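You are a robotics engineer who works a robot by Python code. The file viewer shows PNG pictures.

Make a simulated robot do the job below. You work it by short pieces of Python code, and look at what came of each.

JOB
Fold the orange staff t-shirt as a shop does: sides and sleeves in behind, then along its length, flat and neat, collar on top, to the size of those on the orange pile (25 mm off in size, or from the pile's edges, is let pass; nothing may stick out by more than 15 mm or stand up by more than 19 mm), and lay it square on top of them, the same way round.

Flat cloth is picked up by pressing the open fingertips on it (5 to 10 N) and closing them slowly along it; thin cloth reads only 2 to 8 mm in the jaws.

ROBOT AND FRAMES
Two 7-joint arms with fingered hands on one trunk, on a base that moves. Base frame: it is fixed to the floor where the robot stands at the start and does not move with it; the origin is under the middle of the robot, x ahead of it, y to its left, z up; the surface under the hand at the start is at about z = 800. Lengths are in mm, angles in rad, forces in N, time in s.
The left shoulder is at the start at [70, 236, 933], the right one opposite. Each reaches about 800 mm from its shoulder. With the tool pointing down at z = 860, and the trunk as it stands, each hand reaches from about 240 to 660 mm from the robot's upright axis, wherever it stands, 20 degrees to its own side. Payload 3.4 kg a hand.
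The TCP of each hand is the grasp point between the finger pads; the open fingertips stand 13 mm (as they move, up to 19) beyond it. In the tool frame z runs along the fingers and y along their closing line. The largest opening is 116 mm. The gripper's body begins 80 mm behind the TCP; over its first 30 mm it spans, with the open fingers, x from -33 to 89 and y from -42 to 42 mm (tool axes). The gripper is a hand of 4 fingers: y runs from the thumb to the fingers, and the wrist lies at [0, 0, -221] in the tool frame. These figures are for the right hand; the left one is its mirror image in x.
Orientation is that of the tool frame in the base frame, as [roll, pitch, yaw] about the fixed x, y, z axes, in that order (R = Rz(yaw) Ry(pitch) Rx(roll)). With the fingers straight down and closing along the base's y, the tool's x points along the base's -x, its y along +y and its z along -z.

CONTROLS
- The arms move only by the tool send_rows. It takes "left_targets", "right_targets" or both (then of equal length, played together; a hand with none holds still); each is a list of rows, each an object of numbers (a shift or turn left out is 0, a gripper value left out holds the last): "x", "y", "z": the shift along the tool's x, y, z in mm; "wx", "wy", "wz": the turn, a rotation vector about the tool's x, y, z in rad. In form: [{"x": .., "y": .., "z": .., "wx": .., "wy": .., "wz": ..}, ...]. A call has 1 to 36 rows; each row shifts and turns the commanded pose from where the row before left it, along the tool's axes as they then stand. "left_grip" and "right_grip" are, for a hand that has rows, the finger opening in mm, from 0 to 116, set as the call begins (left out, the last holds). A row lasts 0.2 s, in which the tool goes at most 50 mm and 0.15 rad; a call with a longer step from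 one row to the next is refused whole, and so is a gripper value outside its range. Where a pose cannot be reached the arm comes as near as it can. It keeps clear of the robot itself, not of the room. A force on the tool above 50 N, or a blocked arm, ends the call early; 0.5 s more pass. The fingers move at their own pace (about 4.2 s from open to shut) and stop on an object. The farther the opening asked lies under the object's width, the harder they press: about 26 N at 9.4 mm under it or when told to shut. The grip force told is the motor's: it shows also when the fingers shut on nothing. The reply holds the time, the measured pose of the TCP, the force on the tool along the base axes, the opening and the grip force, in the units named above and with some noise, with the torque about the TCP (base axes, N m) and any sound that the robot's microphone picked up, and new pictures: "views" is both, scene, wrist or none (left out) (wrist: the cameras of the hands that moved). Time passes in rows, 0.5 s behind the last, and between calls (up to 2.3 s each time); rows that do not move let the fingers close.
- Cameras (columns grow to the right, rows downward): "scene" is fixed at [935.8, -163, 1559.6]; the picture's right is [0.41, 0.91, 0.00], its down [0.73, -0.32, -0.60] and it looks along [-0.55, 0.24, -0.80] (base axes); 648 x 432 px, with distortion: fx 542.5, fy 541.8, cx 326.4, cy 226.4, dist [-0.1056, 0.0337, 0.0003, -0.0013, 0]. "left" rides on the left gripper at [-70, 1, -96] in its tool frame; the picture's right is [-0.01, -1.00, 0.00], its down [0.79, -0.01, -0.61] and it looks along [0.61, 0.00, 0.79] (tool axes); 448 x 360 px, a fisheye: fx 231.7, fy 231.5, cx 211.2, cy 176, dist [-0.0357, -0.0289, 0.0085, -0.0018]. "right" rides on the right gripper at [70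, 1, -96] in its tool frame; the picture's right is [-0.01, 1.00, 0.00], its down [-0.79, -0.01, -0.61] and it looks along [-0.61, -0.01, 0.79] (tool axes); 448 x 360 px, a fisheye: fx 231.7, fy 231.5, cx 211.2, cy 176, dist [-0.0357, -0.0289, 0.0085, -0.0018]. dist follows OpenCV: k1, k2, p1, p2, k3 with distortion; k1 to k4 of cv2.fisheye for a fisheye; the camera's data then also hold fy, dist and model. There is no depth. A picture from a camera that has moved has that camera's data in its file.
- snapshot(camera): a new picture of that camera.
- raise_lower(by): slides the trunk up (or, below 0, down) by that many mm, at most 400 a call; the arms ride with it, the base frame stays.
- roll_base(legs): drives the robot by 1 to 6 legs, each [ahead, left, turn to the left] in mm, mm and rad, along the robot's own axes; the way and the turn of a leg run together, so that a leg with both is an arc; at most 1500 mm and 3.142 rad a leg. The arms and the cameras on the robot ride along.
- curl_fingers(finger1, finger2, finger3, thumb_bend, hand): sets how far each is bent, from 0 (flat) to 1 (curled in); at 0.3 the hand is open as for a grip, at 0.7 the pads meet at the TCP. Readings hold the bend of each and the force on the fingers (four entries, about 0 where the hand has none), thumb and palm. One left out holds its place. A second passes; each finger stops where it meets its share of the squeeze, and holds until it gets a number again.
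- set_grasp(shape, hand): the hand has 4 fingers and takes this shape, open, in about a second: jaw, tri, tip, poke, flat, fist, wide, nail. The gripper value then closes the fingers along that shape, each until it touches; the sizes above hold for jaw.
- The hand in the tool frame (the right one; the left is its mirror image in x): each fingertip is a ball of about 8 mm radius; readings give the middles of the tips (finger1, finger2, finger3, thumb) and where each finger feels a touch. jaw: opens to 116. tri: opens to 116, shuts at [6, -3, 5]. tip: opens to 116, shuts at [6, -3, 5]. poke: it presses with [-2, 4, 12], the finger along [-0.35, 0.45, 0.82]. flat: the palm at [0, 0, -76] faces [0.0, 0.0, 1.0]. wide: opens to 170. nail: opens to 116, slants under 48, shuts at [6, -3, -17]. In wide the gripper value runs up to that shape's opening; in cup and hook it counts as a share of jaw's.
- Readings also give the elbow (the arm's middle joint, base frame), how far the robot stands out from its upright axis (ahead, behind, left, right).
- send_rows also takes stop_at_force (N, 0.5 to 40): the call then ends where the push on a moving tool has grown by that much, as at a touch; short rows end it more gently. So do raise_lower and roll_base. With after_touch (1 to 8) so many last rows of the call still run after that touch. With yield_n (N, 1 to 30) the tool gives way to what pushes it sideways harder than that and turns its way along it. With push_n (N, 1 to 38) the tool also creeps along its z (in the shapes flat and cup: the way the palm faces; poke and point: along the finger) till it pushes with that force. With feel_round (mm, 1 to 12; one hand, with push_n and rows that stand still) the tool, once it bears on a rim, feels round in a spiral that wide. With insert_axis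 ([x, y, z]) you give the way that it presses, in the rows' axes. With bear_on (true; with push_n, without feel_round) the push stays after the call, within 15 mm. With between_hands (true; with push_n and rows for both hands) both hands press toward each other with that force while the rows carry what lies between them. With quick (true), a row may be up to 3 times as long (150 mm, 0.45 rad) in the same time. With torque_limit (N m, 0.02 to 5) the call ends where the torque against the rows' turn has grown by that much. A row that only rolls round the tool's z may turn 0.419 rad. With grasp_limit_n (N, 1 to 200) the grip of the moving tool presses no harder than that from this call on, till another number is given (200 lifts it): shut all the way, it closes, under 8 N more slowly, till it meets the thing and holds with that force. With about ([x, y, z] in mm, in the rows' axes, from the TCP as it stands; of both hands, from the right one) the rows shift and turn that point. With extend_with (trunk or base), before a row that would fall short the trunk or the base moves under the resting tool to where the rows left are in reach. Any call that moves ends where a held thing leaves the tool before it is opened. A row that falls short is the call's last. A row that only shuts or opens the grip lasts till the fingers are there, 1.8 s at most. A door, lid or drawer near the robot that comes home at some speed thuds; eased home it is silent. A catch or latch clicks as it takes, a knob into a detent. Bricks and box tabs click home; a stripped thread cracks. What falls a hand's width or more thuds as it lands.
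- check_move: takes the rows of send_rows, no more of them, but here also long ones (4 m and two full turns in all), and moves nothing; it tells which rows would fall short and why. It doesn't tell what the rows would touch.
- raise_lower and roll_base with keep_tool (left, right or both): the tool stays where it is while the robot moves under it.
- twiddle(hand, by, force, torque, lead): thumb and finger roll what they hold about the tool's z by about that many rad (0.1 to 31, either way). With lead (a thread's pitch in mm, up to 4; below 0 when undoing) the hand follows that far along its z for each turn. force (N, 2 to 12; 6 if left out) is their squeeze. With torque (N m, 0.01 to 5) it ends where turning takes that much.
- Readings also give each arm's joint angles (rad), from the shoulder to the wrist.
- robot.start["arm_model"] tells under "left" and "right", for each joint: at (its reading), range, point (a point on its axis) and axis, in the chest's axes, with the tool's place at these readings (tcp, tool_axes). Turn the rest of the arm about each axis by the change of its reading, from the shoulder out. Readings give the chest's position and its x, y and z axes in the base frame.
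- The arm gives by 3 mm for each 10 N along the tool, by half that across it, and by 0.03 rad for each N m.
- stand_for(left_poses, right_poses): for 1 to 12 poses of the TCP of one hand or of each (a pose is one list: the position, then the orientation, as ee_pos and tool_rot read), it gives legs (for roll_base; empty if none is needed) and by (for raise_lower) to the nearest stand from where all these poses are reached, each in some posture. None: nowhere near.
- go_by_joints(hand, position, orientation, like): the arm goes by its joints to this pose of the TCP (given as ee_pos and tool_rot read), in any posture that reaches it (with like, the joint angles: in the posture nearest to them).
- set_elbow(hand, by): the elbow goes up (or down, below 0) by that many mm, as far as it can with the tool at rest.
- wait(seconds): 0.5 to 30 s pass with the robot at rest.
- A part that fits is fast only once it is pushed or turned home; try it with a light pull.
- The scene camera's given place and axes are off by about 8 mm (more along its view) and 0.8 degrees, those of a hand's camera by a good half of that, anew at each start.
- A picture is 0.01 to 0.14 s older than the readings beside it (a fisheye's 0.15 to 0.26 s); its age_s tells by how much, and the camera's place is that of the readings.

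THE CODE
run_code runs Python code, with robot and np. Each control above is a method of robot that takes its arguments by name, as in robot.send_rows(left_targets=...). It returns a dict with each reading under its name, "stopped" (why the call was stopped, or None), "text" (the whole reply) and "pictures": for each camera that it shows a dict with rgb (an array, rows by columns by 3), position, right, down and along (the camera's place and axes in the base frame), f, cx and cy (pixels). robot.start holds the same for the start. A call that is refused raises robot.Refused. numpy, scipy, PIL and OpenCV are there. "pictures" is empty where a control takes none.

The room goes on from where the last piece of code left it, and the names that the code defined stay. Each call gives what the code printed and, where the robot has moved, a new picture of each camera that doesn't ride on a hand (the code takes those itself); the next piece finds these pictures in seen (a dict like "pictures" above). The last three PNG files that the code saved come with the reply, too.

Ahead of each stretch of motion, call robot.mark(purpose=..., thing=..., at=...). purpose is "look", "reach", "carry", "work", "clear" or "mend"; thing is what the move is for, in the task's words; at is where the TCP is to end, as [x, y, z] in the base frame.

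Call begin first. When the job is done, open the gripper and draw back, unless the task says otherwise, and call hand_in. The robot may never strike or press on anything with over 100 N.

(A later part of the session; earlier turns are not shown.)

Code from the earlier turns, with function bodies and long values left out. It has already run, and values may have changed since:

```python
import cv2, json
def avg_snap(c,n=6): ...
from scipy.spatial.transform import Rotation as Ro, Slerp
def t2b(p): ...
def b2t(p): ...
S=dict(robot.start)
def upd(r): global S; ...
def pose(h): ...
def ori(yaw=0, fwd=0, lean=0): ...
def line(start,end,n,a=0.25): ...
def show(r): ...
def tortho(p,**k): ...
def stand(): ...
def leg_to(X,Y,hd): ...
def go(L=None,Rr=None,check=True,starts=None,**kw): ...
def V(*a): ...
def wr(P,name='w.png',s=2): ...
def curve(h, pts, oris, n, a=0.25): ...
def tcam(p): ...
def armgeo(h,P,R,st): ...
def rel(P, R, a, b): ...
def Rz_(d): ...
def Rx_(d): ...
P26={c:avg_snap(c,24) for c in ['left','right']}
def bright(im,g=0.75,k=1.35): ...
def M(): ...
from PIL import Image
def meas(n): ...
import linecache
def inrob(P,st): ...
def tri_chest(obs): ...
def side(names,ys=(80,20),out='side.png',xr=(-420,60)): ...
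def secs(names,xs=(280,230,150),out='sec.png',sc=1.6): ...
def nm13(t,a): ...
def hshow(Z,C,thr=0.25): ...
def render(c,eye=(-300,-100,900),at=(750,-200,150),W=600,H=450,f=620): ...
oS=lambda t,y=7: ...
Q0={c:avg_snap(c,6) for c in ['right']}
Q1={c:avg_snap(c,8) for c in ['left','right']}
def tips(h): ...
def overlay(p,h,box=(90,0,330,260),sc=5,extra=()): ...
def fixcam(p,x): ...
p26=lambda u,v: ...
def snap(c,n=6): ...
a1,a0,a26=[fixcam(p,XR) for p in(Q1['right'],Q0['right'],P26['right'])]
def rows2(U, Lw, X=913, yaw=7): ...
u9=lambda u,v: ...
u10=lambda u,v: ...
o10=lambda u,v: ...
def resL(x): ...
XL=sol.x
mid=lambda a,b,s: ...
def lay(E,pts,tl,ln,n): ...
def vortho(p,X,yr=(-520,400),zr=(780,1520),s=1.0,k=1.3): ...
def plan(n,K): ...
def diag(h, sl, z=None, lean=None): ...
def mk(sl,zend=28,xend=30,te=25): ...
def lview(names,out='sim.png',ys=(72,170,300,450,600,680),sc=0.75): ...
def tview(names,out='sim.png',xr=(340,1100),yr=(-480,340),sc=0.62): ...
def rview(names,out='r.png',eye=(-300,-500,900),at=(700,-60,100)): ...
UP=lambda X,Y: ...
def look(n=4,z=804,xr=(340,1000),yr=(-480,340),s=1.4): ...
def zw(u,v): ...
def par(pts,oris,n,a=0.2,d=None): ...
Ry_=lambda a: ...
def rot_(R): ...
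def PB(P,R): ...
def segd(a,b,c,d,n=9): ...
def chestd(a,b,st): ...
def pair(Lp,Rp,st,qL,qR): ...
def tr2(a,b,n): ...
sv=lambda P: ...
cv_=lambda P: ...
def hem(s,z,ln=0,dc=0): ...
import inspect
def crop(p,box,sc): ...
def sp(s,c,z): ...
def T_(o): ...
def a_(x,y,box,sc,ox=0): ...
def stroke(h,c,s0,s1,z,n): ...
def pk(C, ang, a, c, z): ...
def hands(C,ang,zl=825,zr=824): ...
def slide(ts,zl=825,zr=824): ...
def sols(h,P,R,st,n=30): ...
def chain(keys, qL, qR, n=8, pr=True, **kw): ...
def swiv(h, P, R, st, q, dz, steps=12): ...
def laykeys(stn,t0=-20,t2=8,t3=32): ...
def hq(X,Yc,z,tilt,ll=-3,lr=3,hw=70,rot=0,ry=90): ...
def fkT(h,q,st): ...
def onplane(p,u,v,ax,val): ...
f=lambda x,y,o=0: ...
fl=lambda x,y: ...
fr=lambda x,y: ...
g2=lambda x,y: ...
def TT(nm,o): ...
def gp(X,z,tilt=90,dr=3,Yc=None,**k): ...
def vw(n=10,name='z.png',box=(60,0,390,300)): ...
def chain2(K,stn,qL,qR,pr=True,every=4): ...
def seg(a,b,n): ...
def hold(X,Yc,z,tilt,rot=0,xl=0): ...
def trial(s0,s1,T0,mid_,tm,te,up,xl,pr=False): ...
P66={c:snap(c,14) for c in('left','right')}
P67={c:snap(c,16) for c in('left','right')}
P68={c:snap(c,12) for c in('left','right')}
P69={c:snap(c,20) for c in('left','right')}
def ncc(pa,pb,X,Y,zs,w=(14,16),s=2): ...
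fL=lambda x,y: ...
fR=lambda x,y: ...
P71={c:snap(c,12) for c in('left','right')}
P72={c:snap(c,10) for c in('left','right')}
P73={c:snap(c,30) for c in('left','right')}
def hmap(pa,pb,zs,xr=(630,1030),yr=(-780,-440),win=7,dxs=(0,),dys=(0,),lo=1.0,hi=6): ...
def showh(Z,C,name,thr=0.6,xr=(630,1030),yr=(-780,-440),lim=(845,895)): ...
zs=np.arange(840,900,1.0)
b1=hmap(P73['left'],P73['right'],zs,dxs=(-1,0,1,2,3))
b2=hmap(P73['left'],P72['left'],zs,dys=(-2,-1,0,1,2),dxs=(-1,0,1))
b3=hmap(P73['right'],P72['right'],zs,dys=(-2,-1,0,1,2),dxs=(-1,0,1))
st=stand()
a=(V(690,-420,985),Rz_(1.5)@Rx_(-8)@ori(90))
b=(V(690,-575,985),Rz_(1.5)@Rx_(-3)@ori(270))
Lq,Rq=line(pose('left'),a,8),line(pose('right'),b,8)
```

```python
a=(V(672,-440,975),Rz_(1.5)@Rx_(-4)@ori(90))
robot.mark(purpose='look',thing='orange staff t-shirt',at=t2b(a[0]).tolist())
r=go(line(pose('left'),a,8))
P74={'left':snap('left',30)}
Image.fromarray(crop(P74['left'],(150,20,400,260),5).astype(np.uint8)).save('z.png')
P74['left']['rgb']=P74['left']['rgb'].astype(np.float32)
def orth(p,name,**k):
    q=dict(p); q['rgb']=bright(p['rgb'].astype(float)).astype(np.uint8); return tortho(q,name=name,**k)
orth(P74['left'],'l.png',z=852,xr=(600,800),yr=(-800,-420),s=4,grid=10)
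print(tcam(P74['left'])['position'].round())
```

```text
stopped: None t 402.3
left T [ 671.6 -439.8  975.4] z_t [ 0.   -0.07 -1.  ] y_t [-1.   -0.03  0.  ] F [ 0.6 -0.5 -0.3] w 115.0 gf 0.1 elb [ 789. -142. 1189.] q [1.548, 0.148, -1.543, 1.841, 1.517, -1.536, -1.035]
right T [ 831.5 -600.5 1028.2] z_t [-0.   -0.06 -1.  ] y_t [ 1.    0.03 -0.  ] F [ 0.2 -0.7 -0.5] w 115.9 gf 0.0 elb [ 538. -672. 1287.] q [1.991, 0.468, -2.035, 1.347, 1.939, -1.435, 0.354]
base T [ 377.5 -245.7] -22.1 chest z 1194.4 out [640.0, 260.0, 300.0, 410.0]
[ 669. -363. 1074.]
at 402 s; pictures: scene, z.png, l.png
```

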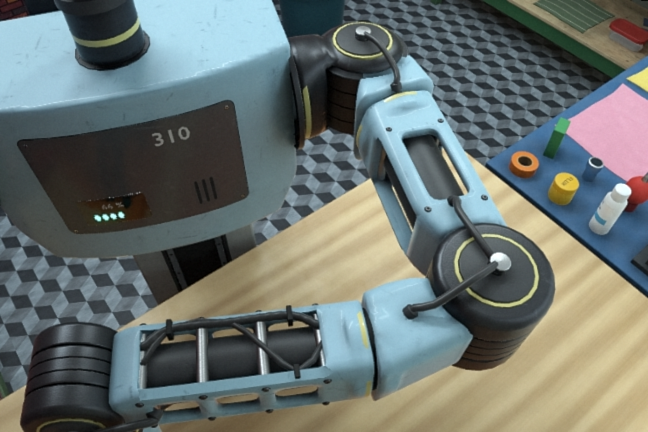

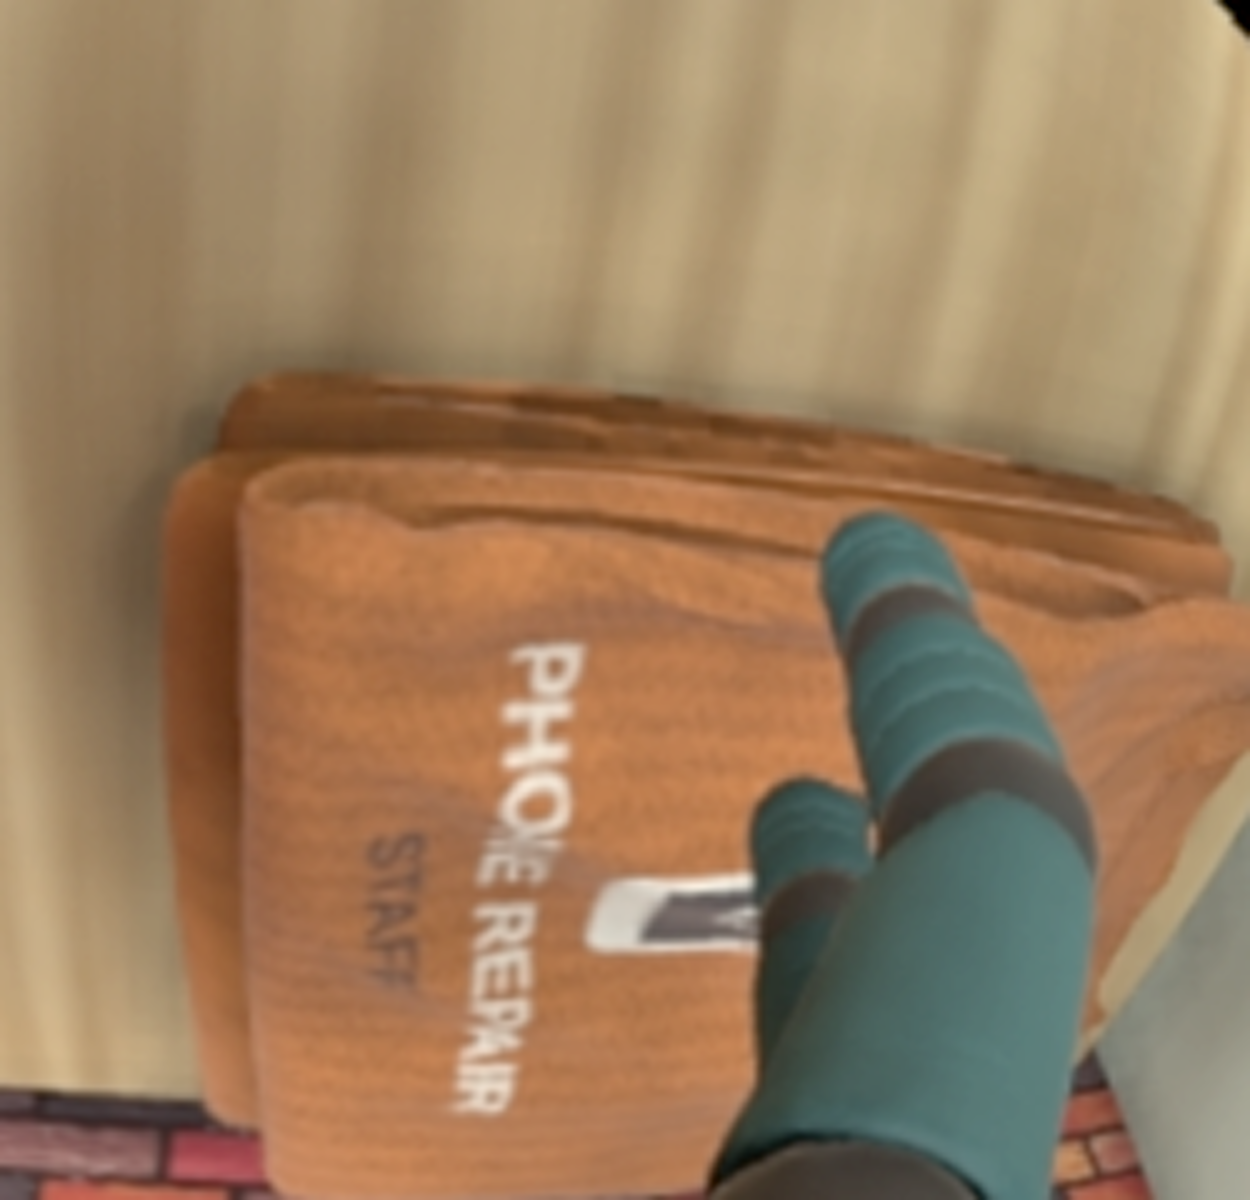

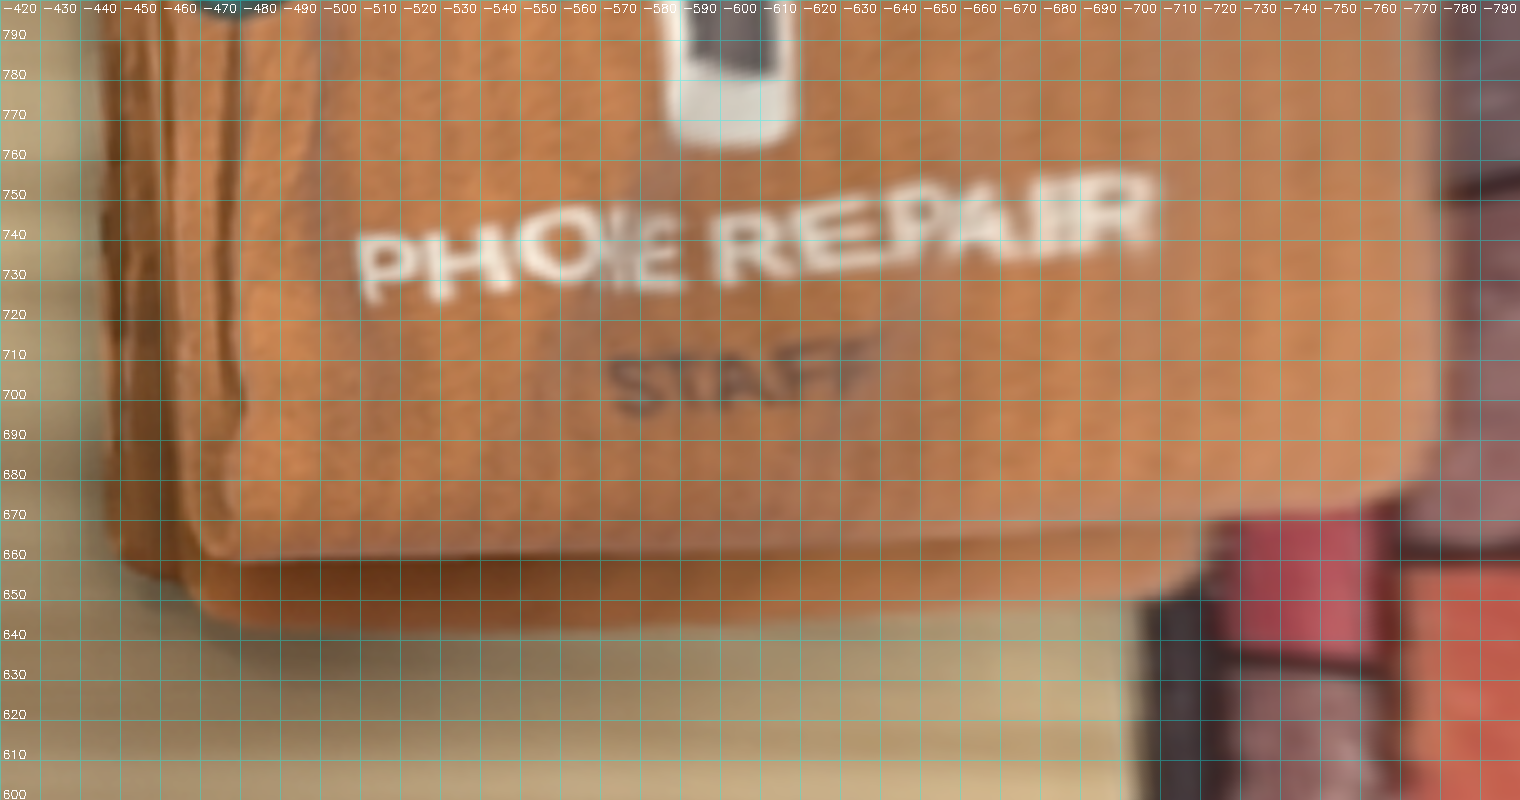

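```python
h_=lambda x,y:(x/2-0.25,y/2-0.25); hr=lambda x,y:((x-896)/2-0.25,y/2-0.25)
TT('pile tip L',[(P67['left'],*h_(763,168)),(P69['left'],*h_(716,183)),(P68['left'],*h_(604,200)),(P66['left'],*h_(854,186))])
TT('pile tip R',[(P67['right'],*hr(1660,205)),(P69['right'],*hr(1616,222)),(P68['right'],*hr(1505,243)),(P66['right'],*hr(1750,220))])
TT('pile shoulder L',[(P67['left'],*h_(750,75)),(P69['left'],*h_(700,60)),(P68['left'],*h_(565,45))])
TT('pile shoulder R',[(P67['right'],*hr(1608,279)),(P69['right'],*hr(1548,318)),(P66['right'],*hr(1718,262))])
r3=lambda x,y:(60+x/5.2-0.4,y/5.2-0.4); l3=lambda x,y:(80+x/6-0.42,50+y/6-0.42)
TT('my tip L',[(P71['left'],*h_(566,233)),(P72['left'],*h_(522,160)),(P73['right'],*r3(1500,172))])
TT('my tip R',[(P71['right'],*hr(1474,268)),(P72['right'],*hr(1428,208))])
TT('my hem L',[(P71['left'],*h_(572,97)),(P72['left'],*h_(527,68)),(P73['left'],*l3(1492,262)),(P73['right'],*r3(1492,38))])
TT('my shoulder L',[(P71['left'],*h_(502,92)),(P72['left'],*h_(474,62)),(P73['left'],*l3(1432,248)),(P73['right'],*r3(1428,12))])
TT('my hem R',[(P71['right'],*hr(1426,437)),(P73['left'],*l3(1245,935)),(P73['right'],*r3(1345,885))])
TT('my shoulder R',[(P73['left'],*l3(1178,955)),(P73['right'],*r3(1272,912))])
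b4=hmap(P73['left'],P74['left'],zs,dys=(-2,-1,0,1,2),lo=1.0); print(b4[:3]); showh(b4[3],b4[4],'z.png',thr=0.55)
```

```text
pile tip L [ 990.3 -517.7  836. ] [2.4, 1.4, 1.1, 3.0]
pile tip R [1004.1 -663.8  831.3] [1.5, 0.7, 1.4, 1.4]
pile shoulder L [ 971.3 -462.7  817.2] [1.1, 1.6, 1.6]
pile shoulder R [ 979.3 -728.1  833.4] [1.3, 2.1, 2.5]
my tip L [ 991.7 -510.4  868.1] [0.7, 1.0, 0.6]
my tip R [1009.5 -659.5  858. ] [0.0, 0.0]
my hem L [ 994.9 -472.7  851.7] [0.4, 2.2, 2.7, 1.7]
my shoulder L [ 974.5 -472.2  852.1] [1.5, 2.7, 2.5, 2.5]
my hem R [ 995.  -715.6  875.3] [0.9, 1.0, 1.5]
my shoulder R [ 973.7 -725.2  877. ] [1.1, 1.1]
(np.float32(0.5659584), 0, 0)
at 402 s; pictures: z.png
```

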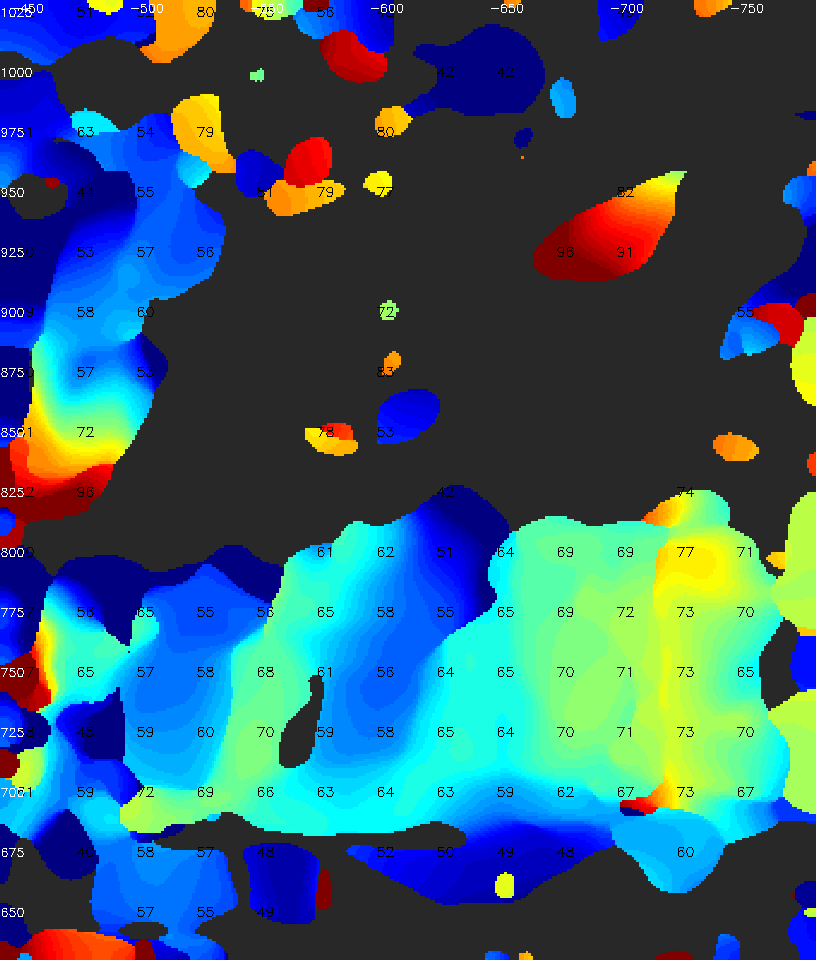

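```python
st=stand(); qL=np.array(S['left_joint angles']); qR=np.array(S['right_joint angles'])
OLp=Rz_(1.5)@Rx_(-1)@ori(90); ORp=Rz_(1.5)@Rx_(-3)@ori(270)
for XR in (775,800):
    aL=(V(785,-524,880),OLp); aR=(V(XR,-686,888),ORp)
    Lq=curve('left',[pose('left')[0],V(770,-512,925),aL[0]],[pose('left')[1],OLp,OLp],10); Rq=curve('right',[pose('right')[0],V(XR+8,-674,935),aR[0]],[pose('right')[1],ORp,ORp],10)
    for up in (0,35):
        q2,el=swiv('right',*pose('right'),st,qR,up)
        o=pair(Lq+[(aL[0]+V(-13,0,-14),OLp)],Rq+[(aR[0]+V(-16,0,-14),ORp)],st,qL,q2); print(XR,up,[np.round(x,2) for x in o])
```

```text
775 0 [array([ 1.37, -0.17, -1.68,  1.01,  1.45, -1.39, -1.53]), array([ 1.81,  0.75, -2.22,  1.55,  1.72, -1.11,  0.31]), np.int64(0), np.int64(0), np.int64(155), np.int64(94), array([ 747., -221., 1141.]), array([ 490., -730., 1228.])]
775 35 [array([ 1.37, -0.17, -1.68,  1.01,  1.45, -1.39, -1.53]), array([ 1.99,  0.61, -2.52,  1.55,  1.95, -0.94,  0.25]), np.int64(0), np.int64(0), np.int64(155), np.int64(94), array([ 747., -221., 1141.]), array([ 510., -709., 1268.])]
800 0 [array([ 1.37, -0.17, -1.68,  1.01,  1.45, -1.39, -1.53]), array([ 1.76,  0.67, -2.19,  1.42,  1.76, -1.13,  0.26]), np.int64(0), np.int64(0), np.int64(155), np.int64(94), array([ 747., -221., 1141.]), array([ 511., -719., 1223.])]
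800 35 [array([ 1.37, -0.17, -1.68,  1.01,  1.45, -1.39, -1.53]), array([ 1.93,  0.54, -2.48,  1.42,  2.  , -0.97,  0.2 ]), np.int64(0), np.int64(0), np.int64(155), np.int64(94), array([ 747., -221., 1141.]), array([ 528., -698., 1259.])]
at 402 s; pictures: none, as the robot has not moved
```

```python
aL=(V(780,-522,880),OLp); aR=(V(785,-682,888),ORp)
for s2 in [(360,-235,-28),(345,-240,-30),(330,-245,-32),(340,-230,-32)]:
    s2=(*s2,st[3]); pl2=rel(*pose('left'),st,s2); pr2=rel(*pose('right'),st,s2)
    Lq=line(pl2,aL,8)+[(aL[0]+V(-13,0,-14),OLp)]; Rq=line(pr2,aR,8)+[(aR[0]+V(-16,0,-14),ORp)]
    o=pair(Lq,Rq,s2,qL,qR); hd=np.radians(s2[2])
    print(s2,pr2[0].round(),rel(b2t(S['right_elbow']),np.eye(3),st,s2)[0].round(),[np.round(x,2) for x in o],'worst elbow',np.round(armgeo('right',*Rq[-1],s2)),'column',round(s2[0]-60*np.cos(hd)-108*np.sin(hd)))
```

```text
(360, -235, -28, 1194.4) [ 775. -635. 1028.] [ 476. -675. 1287.] [array([ 1.38, -0.03, -1.67,  1.09,  1.44, -1.39, -1.49]), array([ 1.7 ,  0.48, -2.14,  1.24,  1.81, -1.15,  0.16]), np.int64(0), np.int64(0), np.int64(153), np.int64(106), array([ 755., -218., 1141.]), array([ 488., -690., 1213.])] worst elbow [ 503. -701.] column 358
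(345, -240, -30, 1194.4) [ 746. -654. 1028.] [ 445. -684. 1287.] [array([ 1.39,  0.06, -1.66,  1.14,  1.45, -1.38, -1.49]), array([ 1.66,  0.36, -2.1 ,  1.09,  1.84, -1.18,  0.11]), np.int64(0), np.int64(0), np.int64(153), np.int64(113), array([ 754., -219., 1142.]), array([ 484., -677., 1204.])] worst elbow [ 523. -686.] column 347
(330, -245, -32, 1194.4) [ 716. -673. 1028.] [ 415. -692. 1287.] [array([ 1.39,  0.14, -1.66,  1.18,  1.45, -1.38, -1.5 ]), array([ 1.61,  0.22, -2.08,  0.9 ,  1.87, -1.22,  0.04]), np.int64(0), np.int64(0), np.int64(153), np.int64(120), array([ 751., -219., 1143.]), array([ 480., -659., 1192.])] worst elbow [ 544. -667.] column 336
(340, -230, -32, 1194.4) [ 726. -658. 1028.] [ 425. -677. 1287.] [array([ 1.39,  0.08, -1.66,  1.12,  1.45, -1.38, -1.5 ]), array([ 1.62,  0.27, -2.08,  0.94,  1.86, -1.21,  0.03]), np.int64(0), np.int64(0), np.int64(153), np.int64(114), array([ 752., -219., 1142.]), array([ 481., -654., 1194.])] worst elbow [ 540. -662.] column 346
at 402 s; pictures: none, as the robot has not moved
```

```python
robot.mark(purpose='mend',thing='orange staff t-shirt',at=t2b(V(770,-682,866)).tolist())
r=upd(robot.roll_base(legs=[leg_to(345,-232,-30)])); show(r)
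aL=(V(778,-523,884),OLp); aR=(V(785,-683,892),ORp)
Lq=curve('left',[pose('left')[0],V(755,-517,930),aL[0]],[pose('left')[1],OLp,OLp],9); Rq=curve('right',[pose('right')[0],V(781,-680,935),aR[0]],[pose('right')[1],ORp,ORp],9)
r=go(Lq,Rq)
P75={c:snap(c,12) for c in('left','right')}
for v in P75.values(): v['rgb']=v['rgb'].astype(np.uint8)
wr(P75,'w.png',2); print(tips('left').round(),tips('right').round())
```

```text
stopped: None t 403.7
left T [ 607.4 -465.4  976.2] z_t [-0.01 -0.07 -1.  ] y_t [-0.99  0.11  0.  ] F [ 0.8 -0.7 -0.5] w 115.0 gf 0.0 elb [ 768. -187. 1189.] q [1.548, 0.148, -1.543, 1.843, 1.517, -1.536, -1.035]
right T [ 743.7 -646.7 1029.1] z_t [-0.01 -0.06 -1.  ] y_t [ 0.99 -0.11 -0.  ] F [ 0.1 -0.8  0. ] w 115.9 gf 0.0 elb [ 445. -677. 1287.] q [1.991, 0.469, -2.033, 1.351, 1.937, -1.435, 0.356]
base T [ 342.1 -230.8] -29.9 chest z 1194.4 out [630.0, 260.0, 300.0, 420.0]
stopped: None t 406.1
left T [ 779.9 -523.4  882.7] z_t [ 0.   -0.02 -1.  ] y_t [-1.   -0.02  0.  ] F [ 0.4 -0.6  0.6] w 115.0 gf 0.0 elb [ 745. -216. 1148.] q [1.408, 0.016, -1.623, 1.045, 1.454, -1.419, -1.555]
right T [ 787.2 -682.9  891. ] z_t [ 0.   -0.05 -1.  ] y_t [ 1.    0.02 -0.  ] F [-1.  -0.2  0.7] w 115.9 gf 0.1 elb [ 492. -655. 1202.] q [1.651, 0.307, -2.061, 0.949, 1.861, -1.244, 0.038]
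base T [ 342.  -230.8] -29.9 chest z 1194.2 out [690.0, 260.0, 290.0, 370.0]
Traceback (most recent call last):
  File "code237", line 7, in <module>
    P75={c:snap(c,12) for c in('left','right')}
           ~~~~^^^^^^
  File "code106", line 4, in snap
    p=avg_snap(c,n); return fixcam(p,XR if c=='right' else XL) if c!='scene' else p
                            ~~~~~~^^^^^^^^^^^^^^^^^^^^^^^^^^^^
  File "code105", line 4, in fixcam
    q=dict(p); A=np.array([p['right'],p['down'],p['along']]).T; B=A@Ro.from_rotvec(np.radians(x[:3])).as_matrix()
                                                                                              ~^^^^
TypeError: 'int' object is not subscriptable
at 406 s; pictures: scene
```

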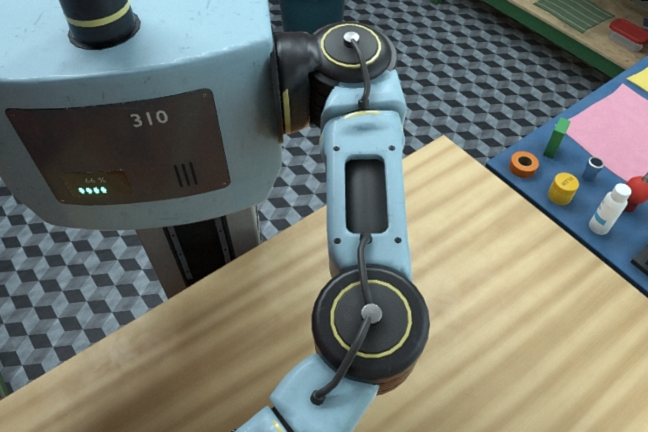

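```python
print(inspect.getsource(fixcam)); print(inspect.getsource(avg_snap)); print('XL',XL)
for k,v in list(globals().items()):
    if isinstance(v,np.ndarray) and v.ndim==1 and v.size in(3,6,9,12,18) and v.dtype.kind=='f' and np.abs(v).max()<15 and v.size!=3: print(k,v.round(3))
    if hasattr(v,'x') and hasattr(v,'cost'): print('opt',k,np.round(v.x[:14],3))
print(list(P73['right'].keys()))
import linecache
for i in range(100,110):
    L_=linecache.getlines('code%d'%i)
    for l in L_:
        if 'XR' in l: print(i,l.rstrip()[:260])
```

```text
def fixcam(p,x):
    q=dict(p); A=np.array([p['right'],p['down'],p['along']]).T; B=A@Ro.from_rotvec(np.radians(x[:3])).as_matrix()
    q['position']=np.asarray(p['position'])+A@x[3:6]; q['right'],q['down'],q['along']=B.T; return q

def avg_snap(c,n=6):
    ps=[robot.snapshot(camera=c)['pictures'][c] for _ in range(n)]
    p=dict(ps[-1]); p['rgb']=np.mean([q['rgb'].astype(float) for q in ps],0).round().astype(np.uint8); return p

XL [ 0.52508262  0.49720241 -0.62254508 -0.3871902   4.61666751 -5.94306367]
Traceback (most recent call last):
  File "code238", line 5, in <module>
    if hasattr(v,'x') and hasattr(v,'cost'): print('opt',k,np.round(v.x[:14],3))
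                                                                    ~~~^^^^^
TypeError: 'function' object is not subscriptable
at 406 s; pictures: none, as the robot has not moved
```

```python
import linecache
from scipy.optimize import OptimizeResult
for k,v in list(globals().items()):
    if isinstance(v,np.ndarray) and v.ndim==1 and v.size in(6,9,12,18) and v.dtype.kind=='f' and np.abs(v).max()<15: print(k,v.round(3))
    if isinstance(v,OptimizeResult): print('opt',k,np.round(v.x[:14],3))
print(list(P73['right'].keys()))
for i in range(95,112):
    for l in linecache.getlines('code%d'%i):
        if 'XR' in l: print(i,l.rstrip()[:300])
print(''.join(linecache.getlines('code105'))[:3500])
```

```text
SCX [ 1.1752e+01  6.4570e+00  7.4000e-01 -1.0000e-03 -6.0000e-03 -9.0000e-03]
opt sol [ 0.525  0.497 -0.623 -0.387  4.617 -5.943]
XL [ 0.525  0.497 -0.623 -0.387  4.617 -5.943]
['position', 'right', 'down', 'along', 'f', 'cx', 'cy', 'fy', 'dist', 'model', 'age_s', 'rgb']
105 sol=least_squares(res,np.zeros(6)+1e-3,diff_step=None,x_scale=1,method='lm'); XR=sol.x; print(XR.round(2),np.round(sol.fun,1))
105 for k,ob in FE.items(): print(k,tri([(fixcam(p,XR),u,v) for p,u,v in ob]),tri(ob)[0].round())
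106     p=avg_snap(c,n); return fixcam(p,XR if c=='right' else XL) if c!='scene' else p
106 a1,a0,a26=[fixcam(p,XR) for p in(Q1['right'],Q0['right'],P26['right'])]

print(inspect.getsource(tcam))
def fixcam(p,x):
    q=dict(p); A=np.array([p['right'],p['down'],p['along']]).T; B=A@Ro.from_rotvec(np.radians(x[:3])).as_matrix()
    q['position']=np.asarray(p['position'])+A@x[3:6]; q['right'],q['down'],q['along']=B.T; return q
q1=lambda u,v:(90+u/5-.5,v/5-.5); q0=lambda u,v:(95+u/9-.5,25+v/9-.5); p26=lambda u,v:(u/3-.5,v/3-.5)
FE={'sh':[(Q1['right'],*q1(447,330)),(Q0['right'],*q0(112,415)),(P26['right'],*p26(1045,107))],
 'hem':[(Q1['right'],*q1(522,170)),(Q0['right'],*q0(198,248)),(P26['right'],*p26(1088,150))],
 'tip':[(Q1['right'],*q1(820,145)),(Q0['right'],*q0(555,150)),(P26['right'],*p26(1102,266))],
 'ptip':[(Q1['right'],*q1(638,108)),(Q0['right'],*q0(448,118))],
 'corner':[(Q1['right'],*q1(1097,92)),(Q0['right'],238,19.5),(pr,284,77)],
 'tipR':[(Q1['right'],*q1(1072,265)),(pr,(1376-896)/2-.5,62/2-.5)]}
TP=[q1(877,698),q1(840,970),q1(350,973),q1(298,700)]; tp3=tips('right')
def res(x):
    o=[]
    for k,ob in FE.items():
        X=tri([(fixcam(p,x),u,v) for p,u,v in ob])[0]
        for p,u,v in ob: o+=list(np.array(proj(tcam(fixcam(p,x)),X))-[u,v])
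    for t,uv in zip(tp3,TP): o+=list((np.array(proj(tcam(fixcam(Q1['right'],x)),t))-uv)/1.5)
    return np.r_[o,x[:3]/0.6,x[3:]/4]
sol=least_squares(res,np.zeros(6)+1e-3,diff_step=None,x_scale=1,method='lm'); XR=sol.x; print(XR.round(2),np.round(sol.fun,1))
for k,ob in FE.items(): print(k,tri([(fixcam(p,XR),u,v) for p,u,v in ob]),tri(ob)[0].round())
at 406 s; pictures: none, as the robot has not moved
```

```python
def getx(raw,fx):
    A=np.array([raw['right'],raw['down'],raw['along']]).T; B=np.array([fx['right'],fx['down'],fx['along']]).T
    return np.r_[np.degrees(Ro.from_matrix(np.linalg.solve(A,B)).as_rotvec()),np.linalg.solve(A,np.asarray(fx['position'])-np.asarray(raw['position']))]
cand=[]
for nm,raw,fx in(('1',lambda:Q1['right'],lambda:a1),('0',lambda:Q0['right'],lambda:a0),('26',lambda:P26['right'],lambda:a26)):
    try: x=getx(raw(),fx()); print(nm,x.round(3)); cand.append(x)
    except Exception as e: print(nm,repr(e)[:80])
cand=[x for x in cand if np.abs(x).max()<15]
if cand: XR=cand[-1]
P75={c:snap(c,12) for c in('left','right')}
wr(P75,'w.png',2); print(tips('left').round(),tips('right').round())
```

```text
1 [ 0.039  0.176 -0.666  2.049 -1.865 -5.752]
0 [ 0.039  0.176 -0.666  2.049 -1.865 -5.752]
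26 [ 0.039  0.176 -0.666  2.049 -1.865 -5.752]
[[ 714. -506.  878.]
 [ 714. -544.  877.]
 [ 846. -541.  879.]
 [ 846. -503.  877.]] [[ 852. -662.  885.]
 [ 854. -701.  887.]
 [ 721. -704.  888.]
 [ 721. -665.  885.]]
at 406 s; pictures: w.png
```

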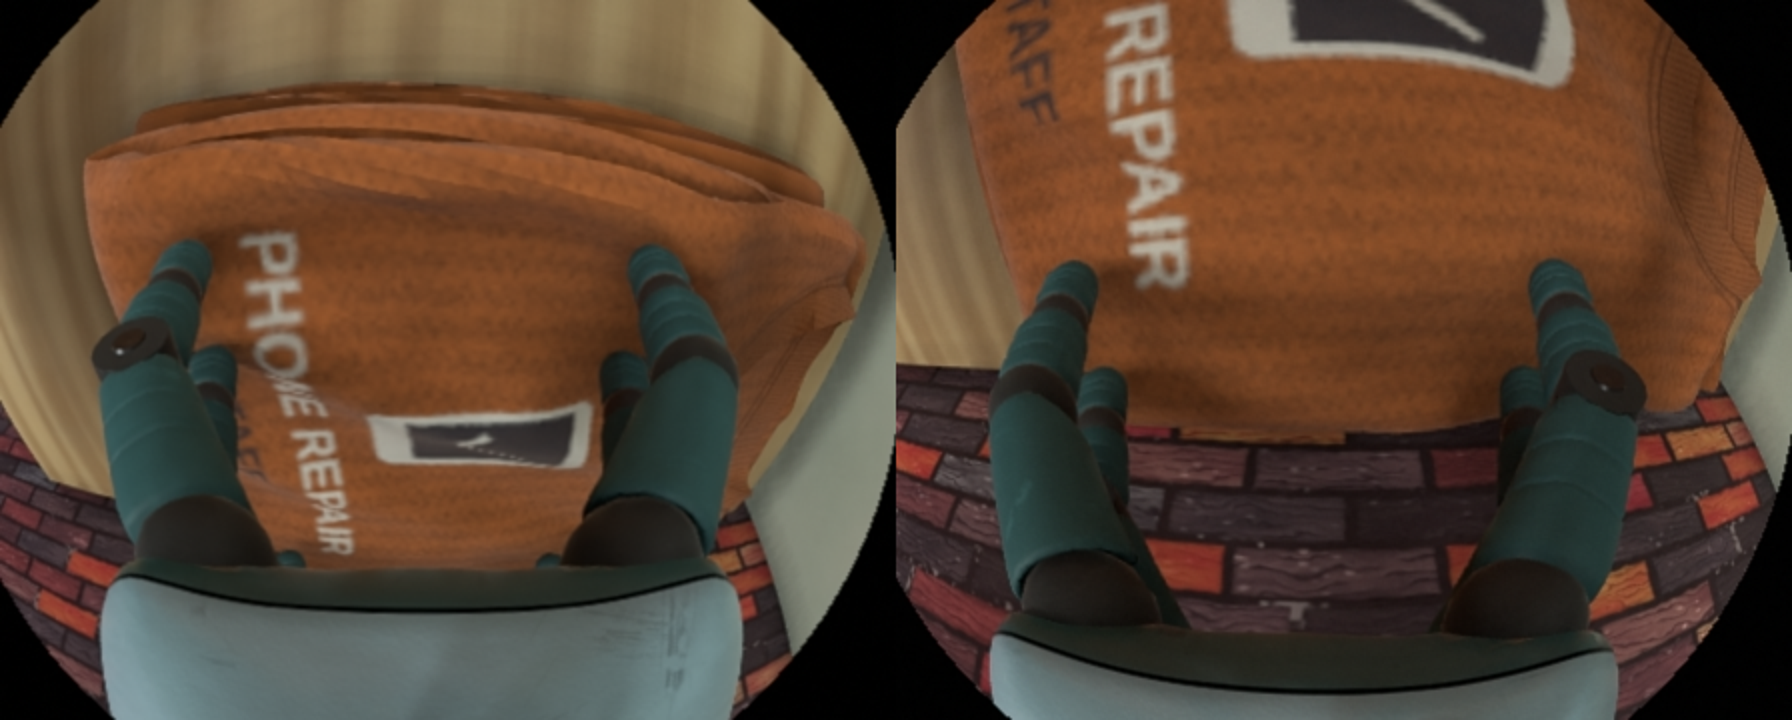

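```python
robot.mark(purpose='mend',thing='orange staff t-shirt',at=t2b(V(770,-683,866)).tolist())
aL=(V(779.5,-523,872),OLp); aR=(V(787,-683,875),ORp)
r=go(line(pose('left'),aL,3),line(pose('right'),aR,3))
Lq=[aL]*7+line(aL,(aL[0]+V(-13,0,0),OLp),7); Rq=[aR]*7+line(aR,(aR[0]+V(-16,0,0),ORp),7)
r=go(Lq,Rq,starts={'left':aL,'right':aR},push_n=7)
P76={c:snap(c,12) for c in('left','right')}
wr(P76,'w.png',2); print(tips('left').round(),tips('right').round())
```

```text
stopped: None t 407.3
left T [ 779.4 -523.   872.6] z_t [ 0.   -0.02 -1.  ] y_t [-1.   -0.02  0.  ] F [ 0.1 -0.5 -0.1] w 115.0 gf 0.1 elb [ 744. -217. 1143.] q [1.389, 0.014, -1.63, 1.037, 1.442, -1.403, -1.557]
right T [ 786.6 -682.9  875.1] z_t [-0.   -0.05 -1.  ] y_t [ 1.    0.02 -0.  ] F [-0.6 -0.5  0.9] w 115.9 gf 0.1 elb [ 494. -653. 1193.] q [1.616, 0.298, -2.059, 0.929, 1.847, -1.223, 0.035]
base T [ 342.1 -230.8] -29.9 chest z 1194.2 out [690.0, 260.0, 290.0, 370.0]
stopped: None t 410.8
left T [ 768.2 -522.2  861.2] z_t [ 0.   -0.02 -1.  ] y_t [-1.   -0.02 -0.  ] F [ 4.2 -1.2  5.7] w 115.6 gf 0.1 elb [ 743. -216. 1137.] q [1.367, 0.01, -1.641, 1.066, 1.417, -1.388, -1.522]
right T [ 772.6 -683.1  861.8] z_t [ 0.   -0.05 -1.  ] y_t [1.   0.03 0.  ] F [ 3.  -0.2  5.3] w 115.9 gf 0.1 elb [ 483. -666. 1192.] q [1.613, 0.36, -2.068, 1.03, 1.808, -1.18, 0.08]
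base T [ 342.1 -230.8] -29.9 chest z 1194.3 out [680.0, 260.0, 290.0, 380.0]
[[ 702. -505.  857.]
 [ 704. -543.  857.]
 [ 835. -539.  857.]
 [ 835. -503.  857.]] [[ 839. -663.  856.]
 [ 840. -701.  858.]
 [ 707. -705.  858.]
 [ 706. -668.  856.]]
at 412 s; pictures: scene, w.png
```

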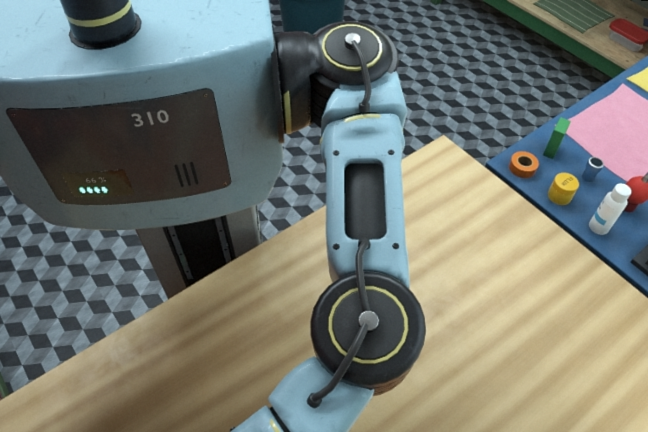

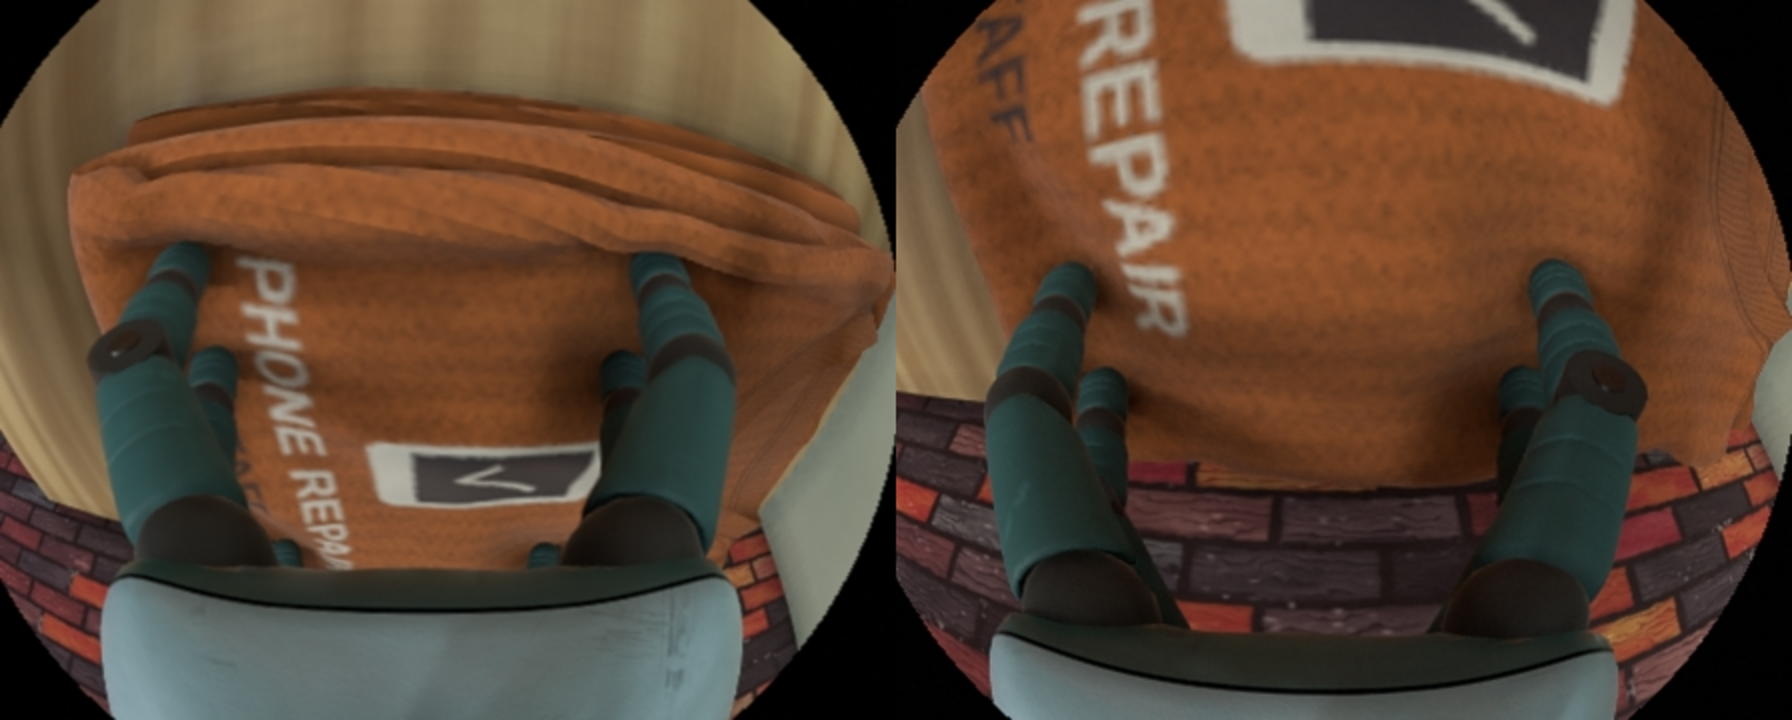

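```python
A=orth(P75['left'],None,z=850,xr=(620,1030),yr=(-560,-430),s=3,grid=10); B=orth(P76['left'],None,z=850,xr=(620,1030),yr=(-560,-430),s=3,grid=10)
C=orth(P75['right'],None,z=862,xr=(620,1030),yr=(-700,-570),s=3,grid=10); D=orth(P76['right'],None,z=858,xr=(620,1030),yr=(-700,-570),s=3,grid=10)
Image.fromarray(np.hstack([A,B,C,D])).save('z.png')
```

```text
at 412 s; pictures: z.png
```

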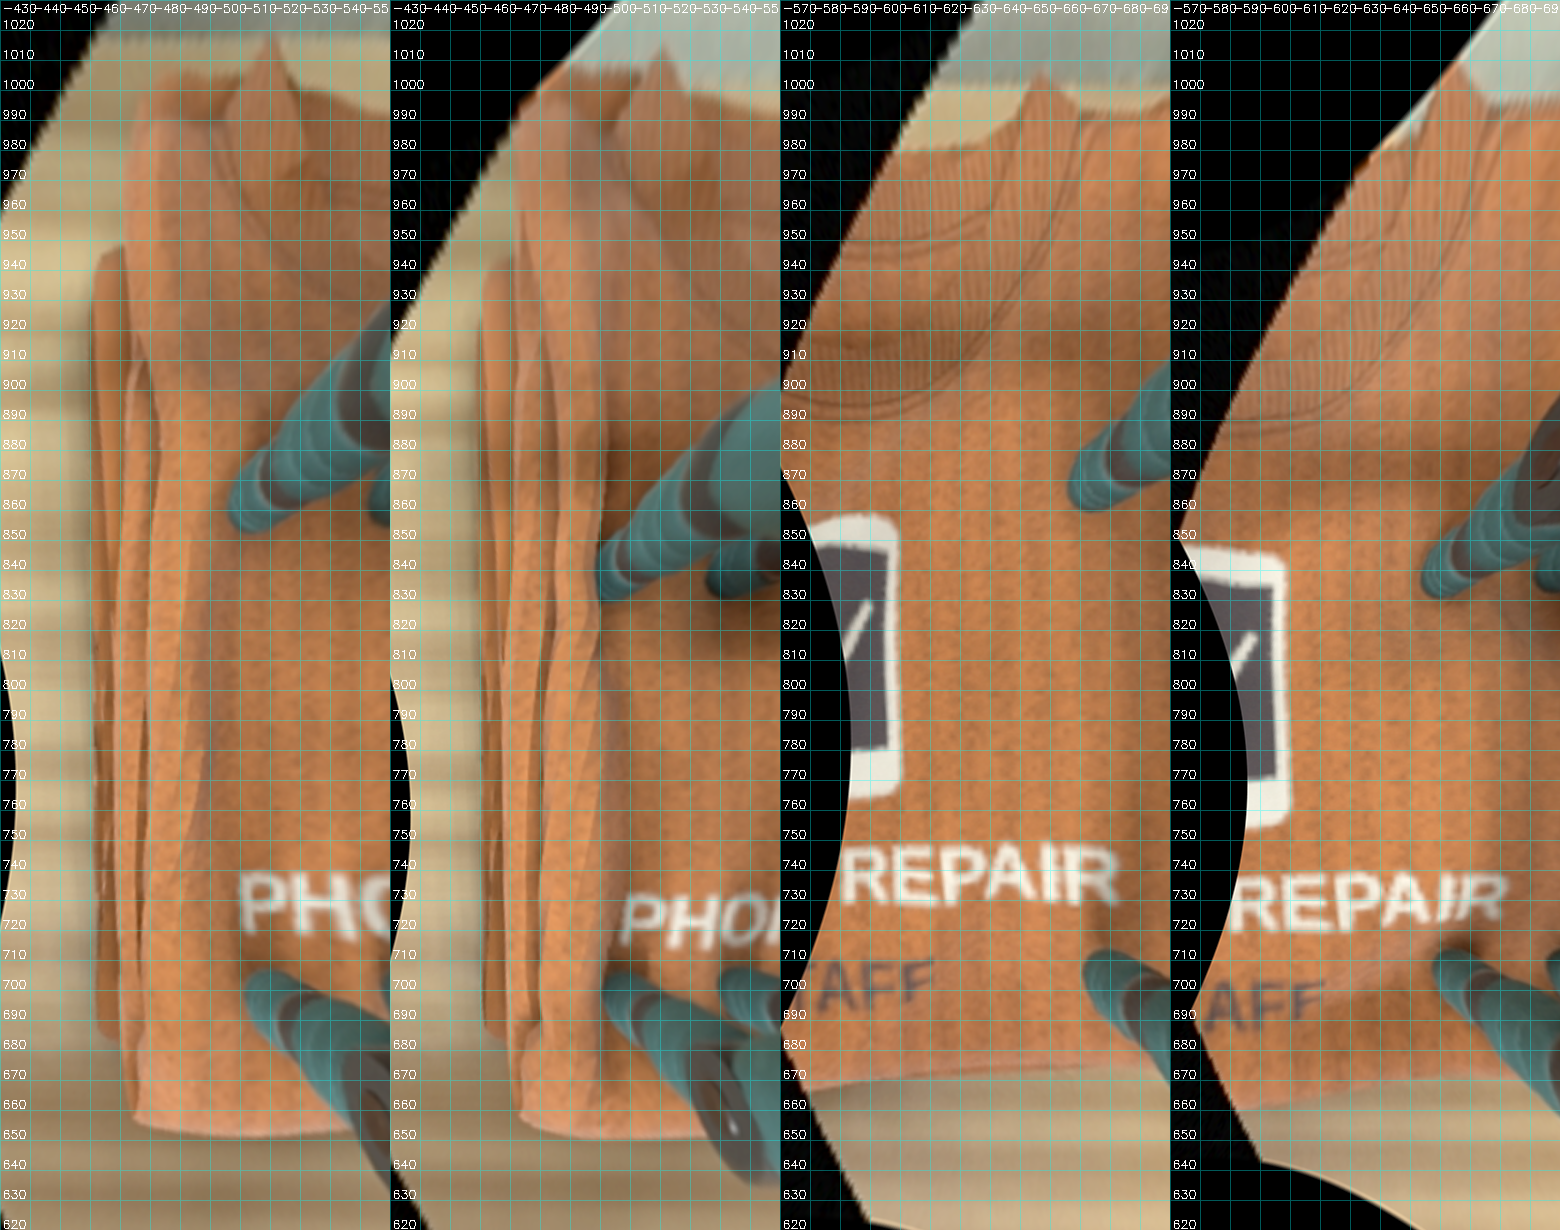

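```python
aL=(V(768,-523,884),OLp); aR=(V(773,-683,891),ORp)
r=go(line(pose('left'),aL,4),line(pose('right'),aR,4))
P77={c:snap(c,16) for c in('left','right')}
wr(P77,'w.png',2)
A=orth(P75['left'],None,z=855,xr=(620,1030),yr=(-560,-430),s=3,grid=10); B=orth(P77['left'],None,z=855,xr=(620,1030),yr=(-560,-430),s=3,grid=10)
C=orth(P75['right'],None,z=862,xr=(620,1030),yr=(-700,-570),s=3,grid=10); D=orth(P77['right'],None,z=862,xr=(620,1030),yr=(-700,-570),s=3,grid=10)
Image.fromarray(np.hstack([A,B,C,D])).save('z.png')
```

```text
stopped: None t 415.8
left T [ 766.1 -524.5  882.2] z_t [-0.   -0.01 -1.  ] y_t [-1.   -0.03  0.  ] F [ 0.7 -0.3 -0.3] w 115.3 gf 0.0 elb [ 744. -217. 1146.] q [1.396, 0.012, -1.613, 1.08, 1.436, -1.435, -1.51]
right T [ 770.8 -684.   888.4] z_t [ 0.   -0.05 -1.  ] y_t [ 1.    0.02 -0.  ] F [-0.5 -0.5 -0.5] w 115.0 gf 0.0 elb [ 478. -670. 1205.] q [1.662, 0.386, -2.046, 1.075, 1.81, -1.232, 0.091]
base T [ 342.  -230.8] -29.9 chest z 1194.2 out [670.0, 260.0, 290.0, 390.0]
at 416 s; pictures: scene, w.png, z.png
```

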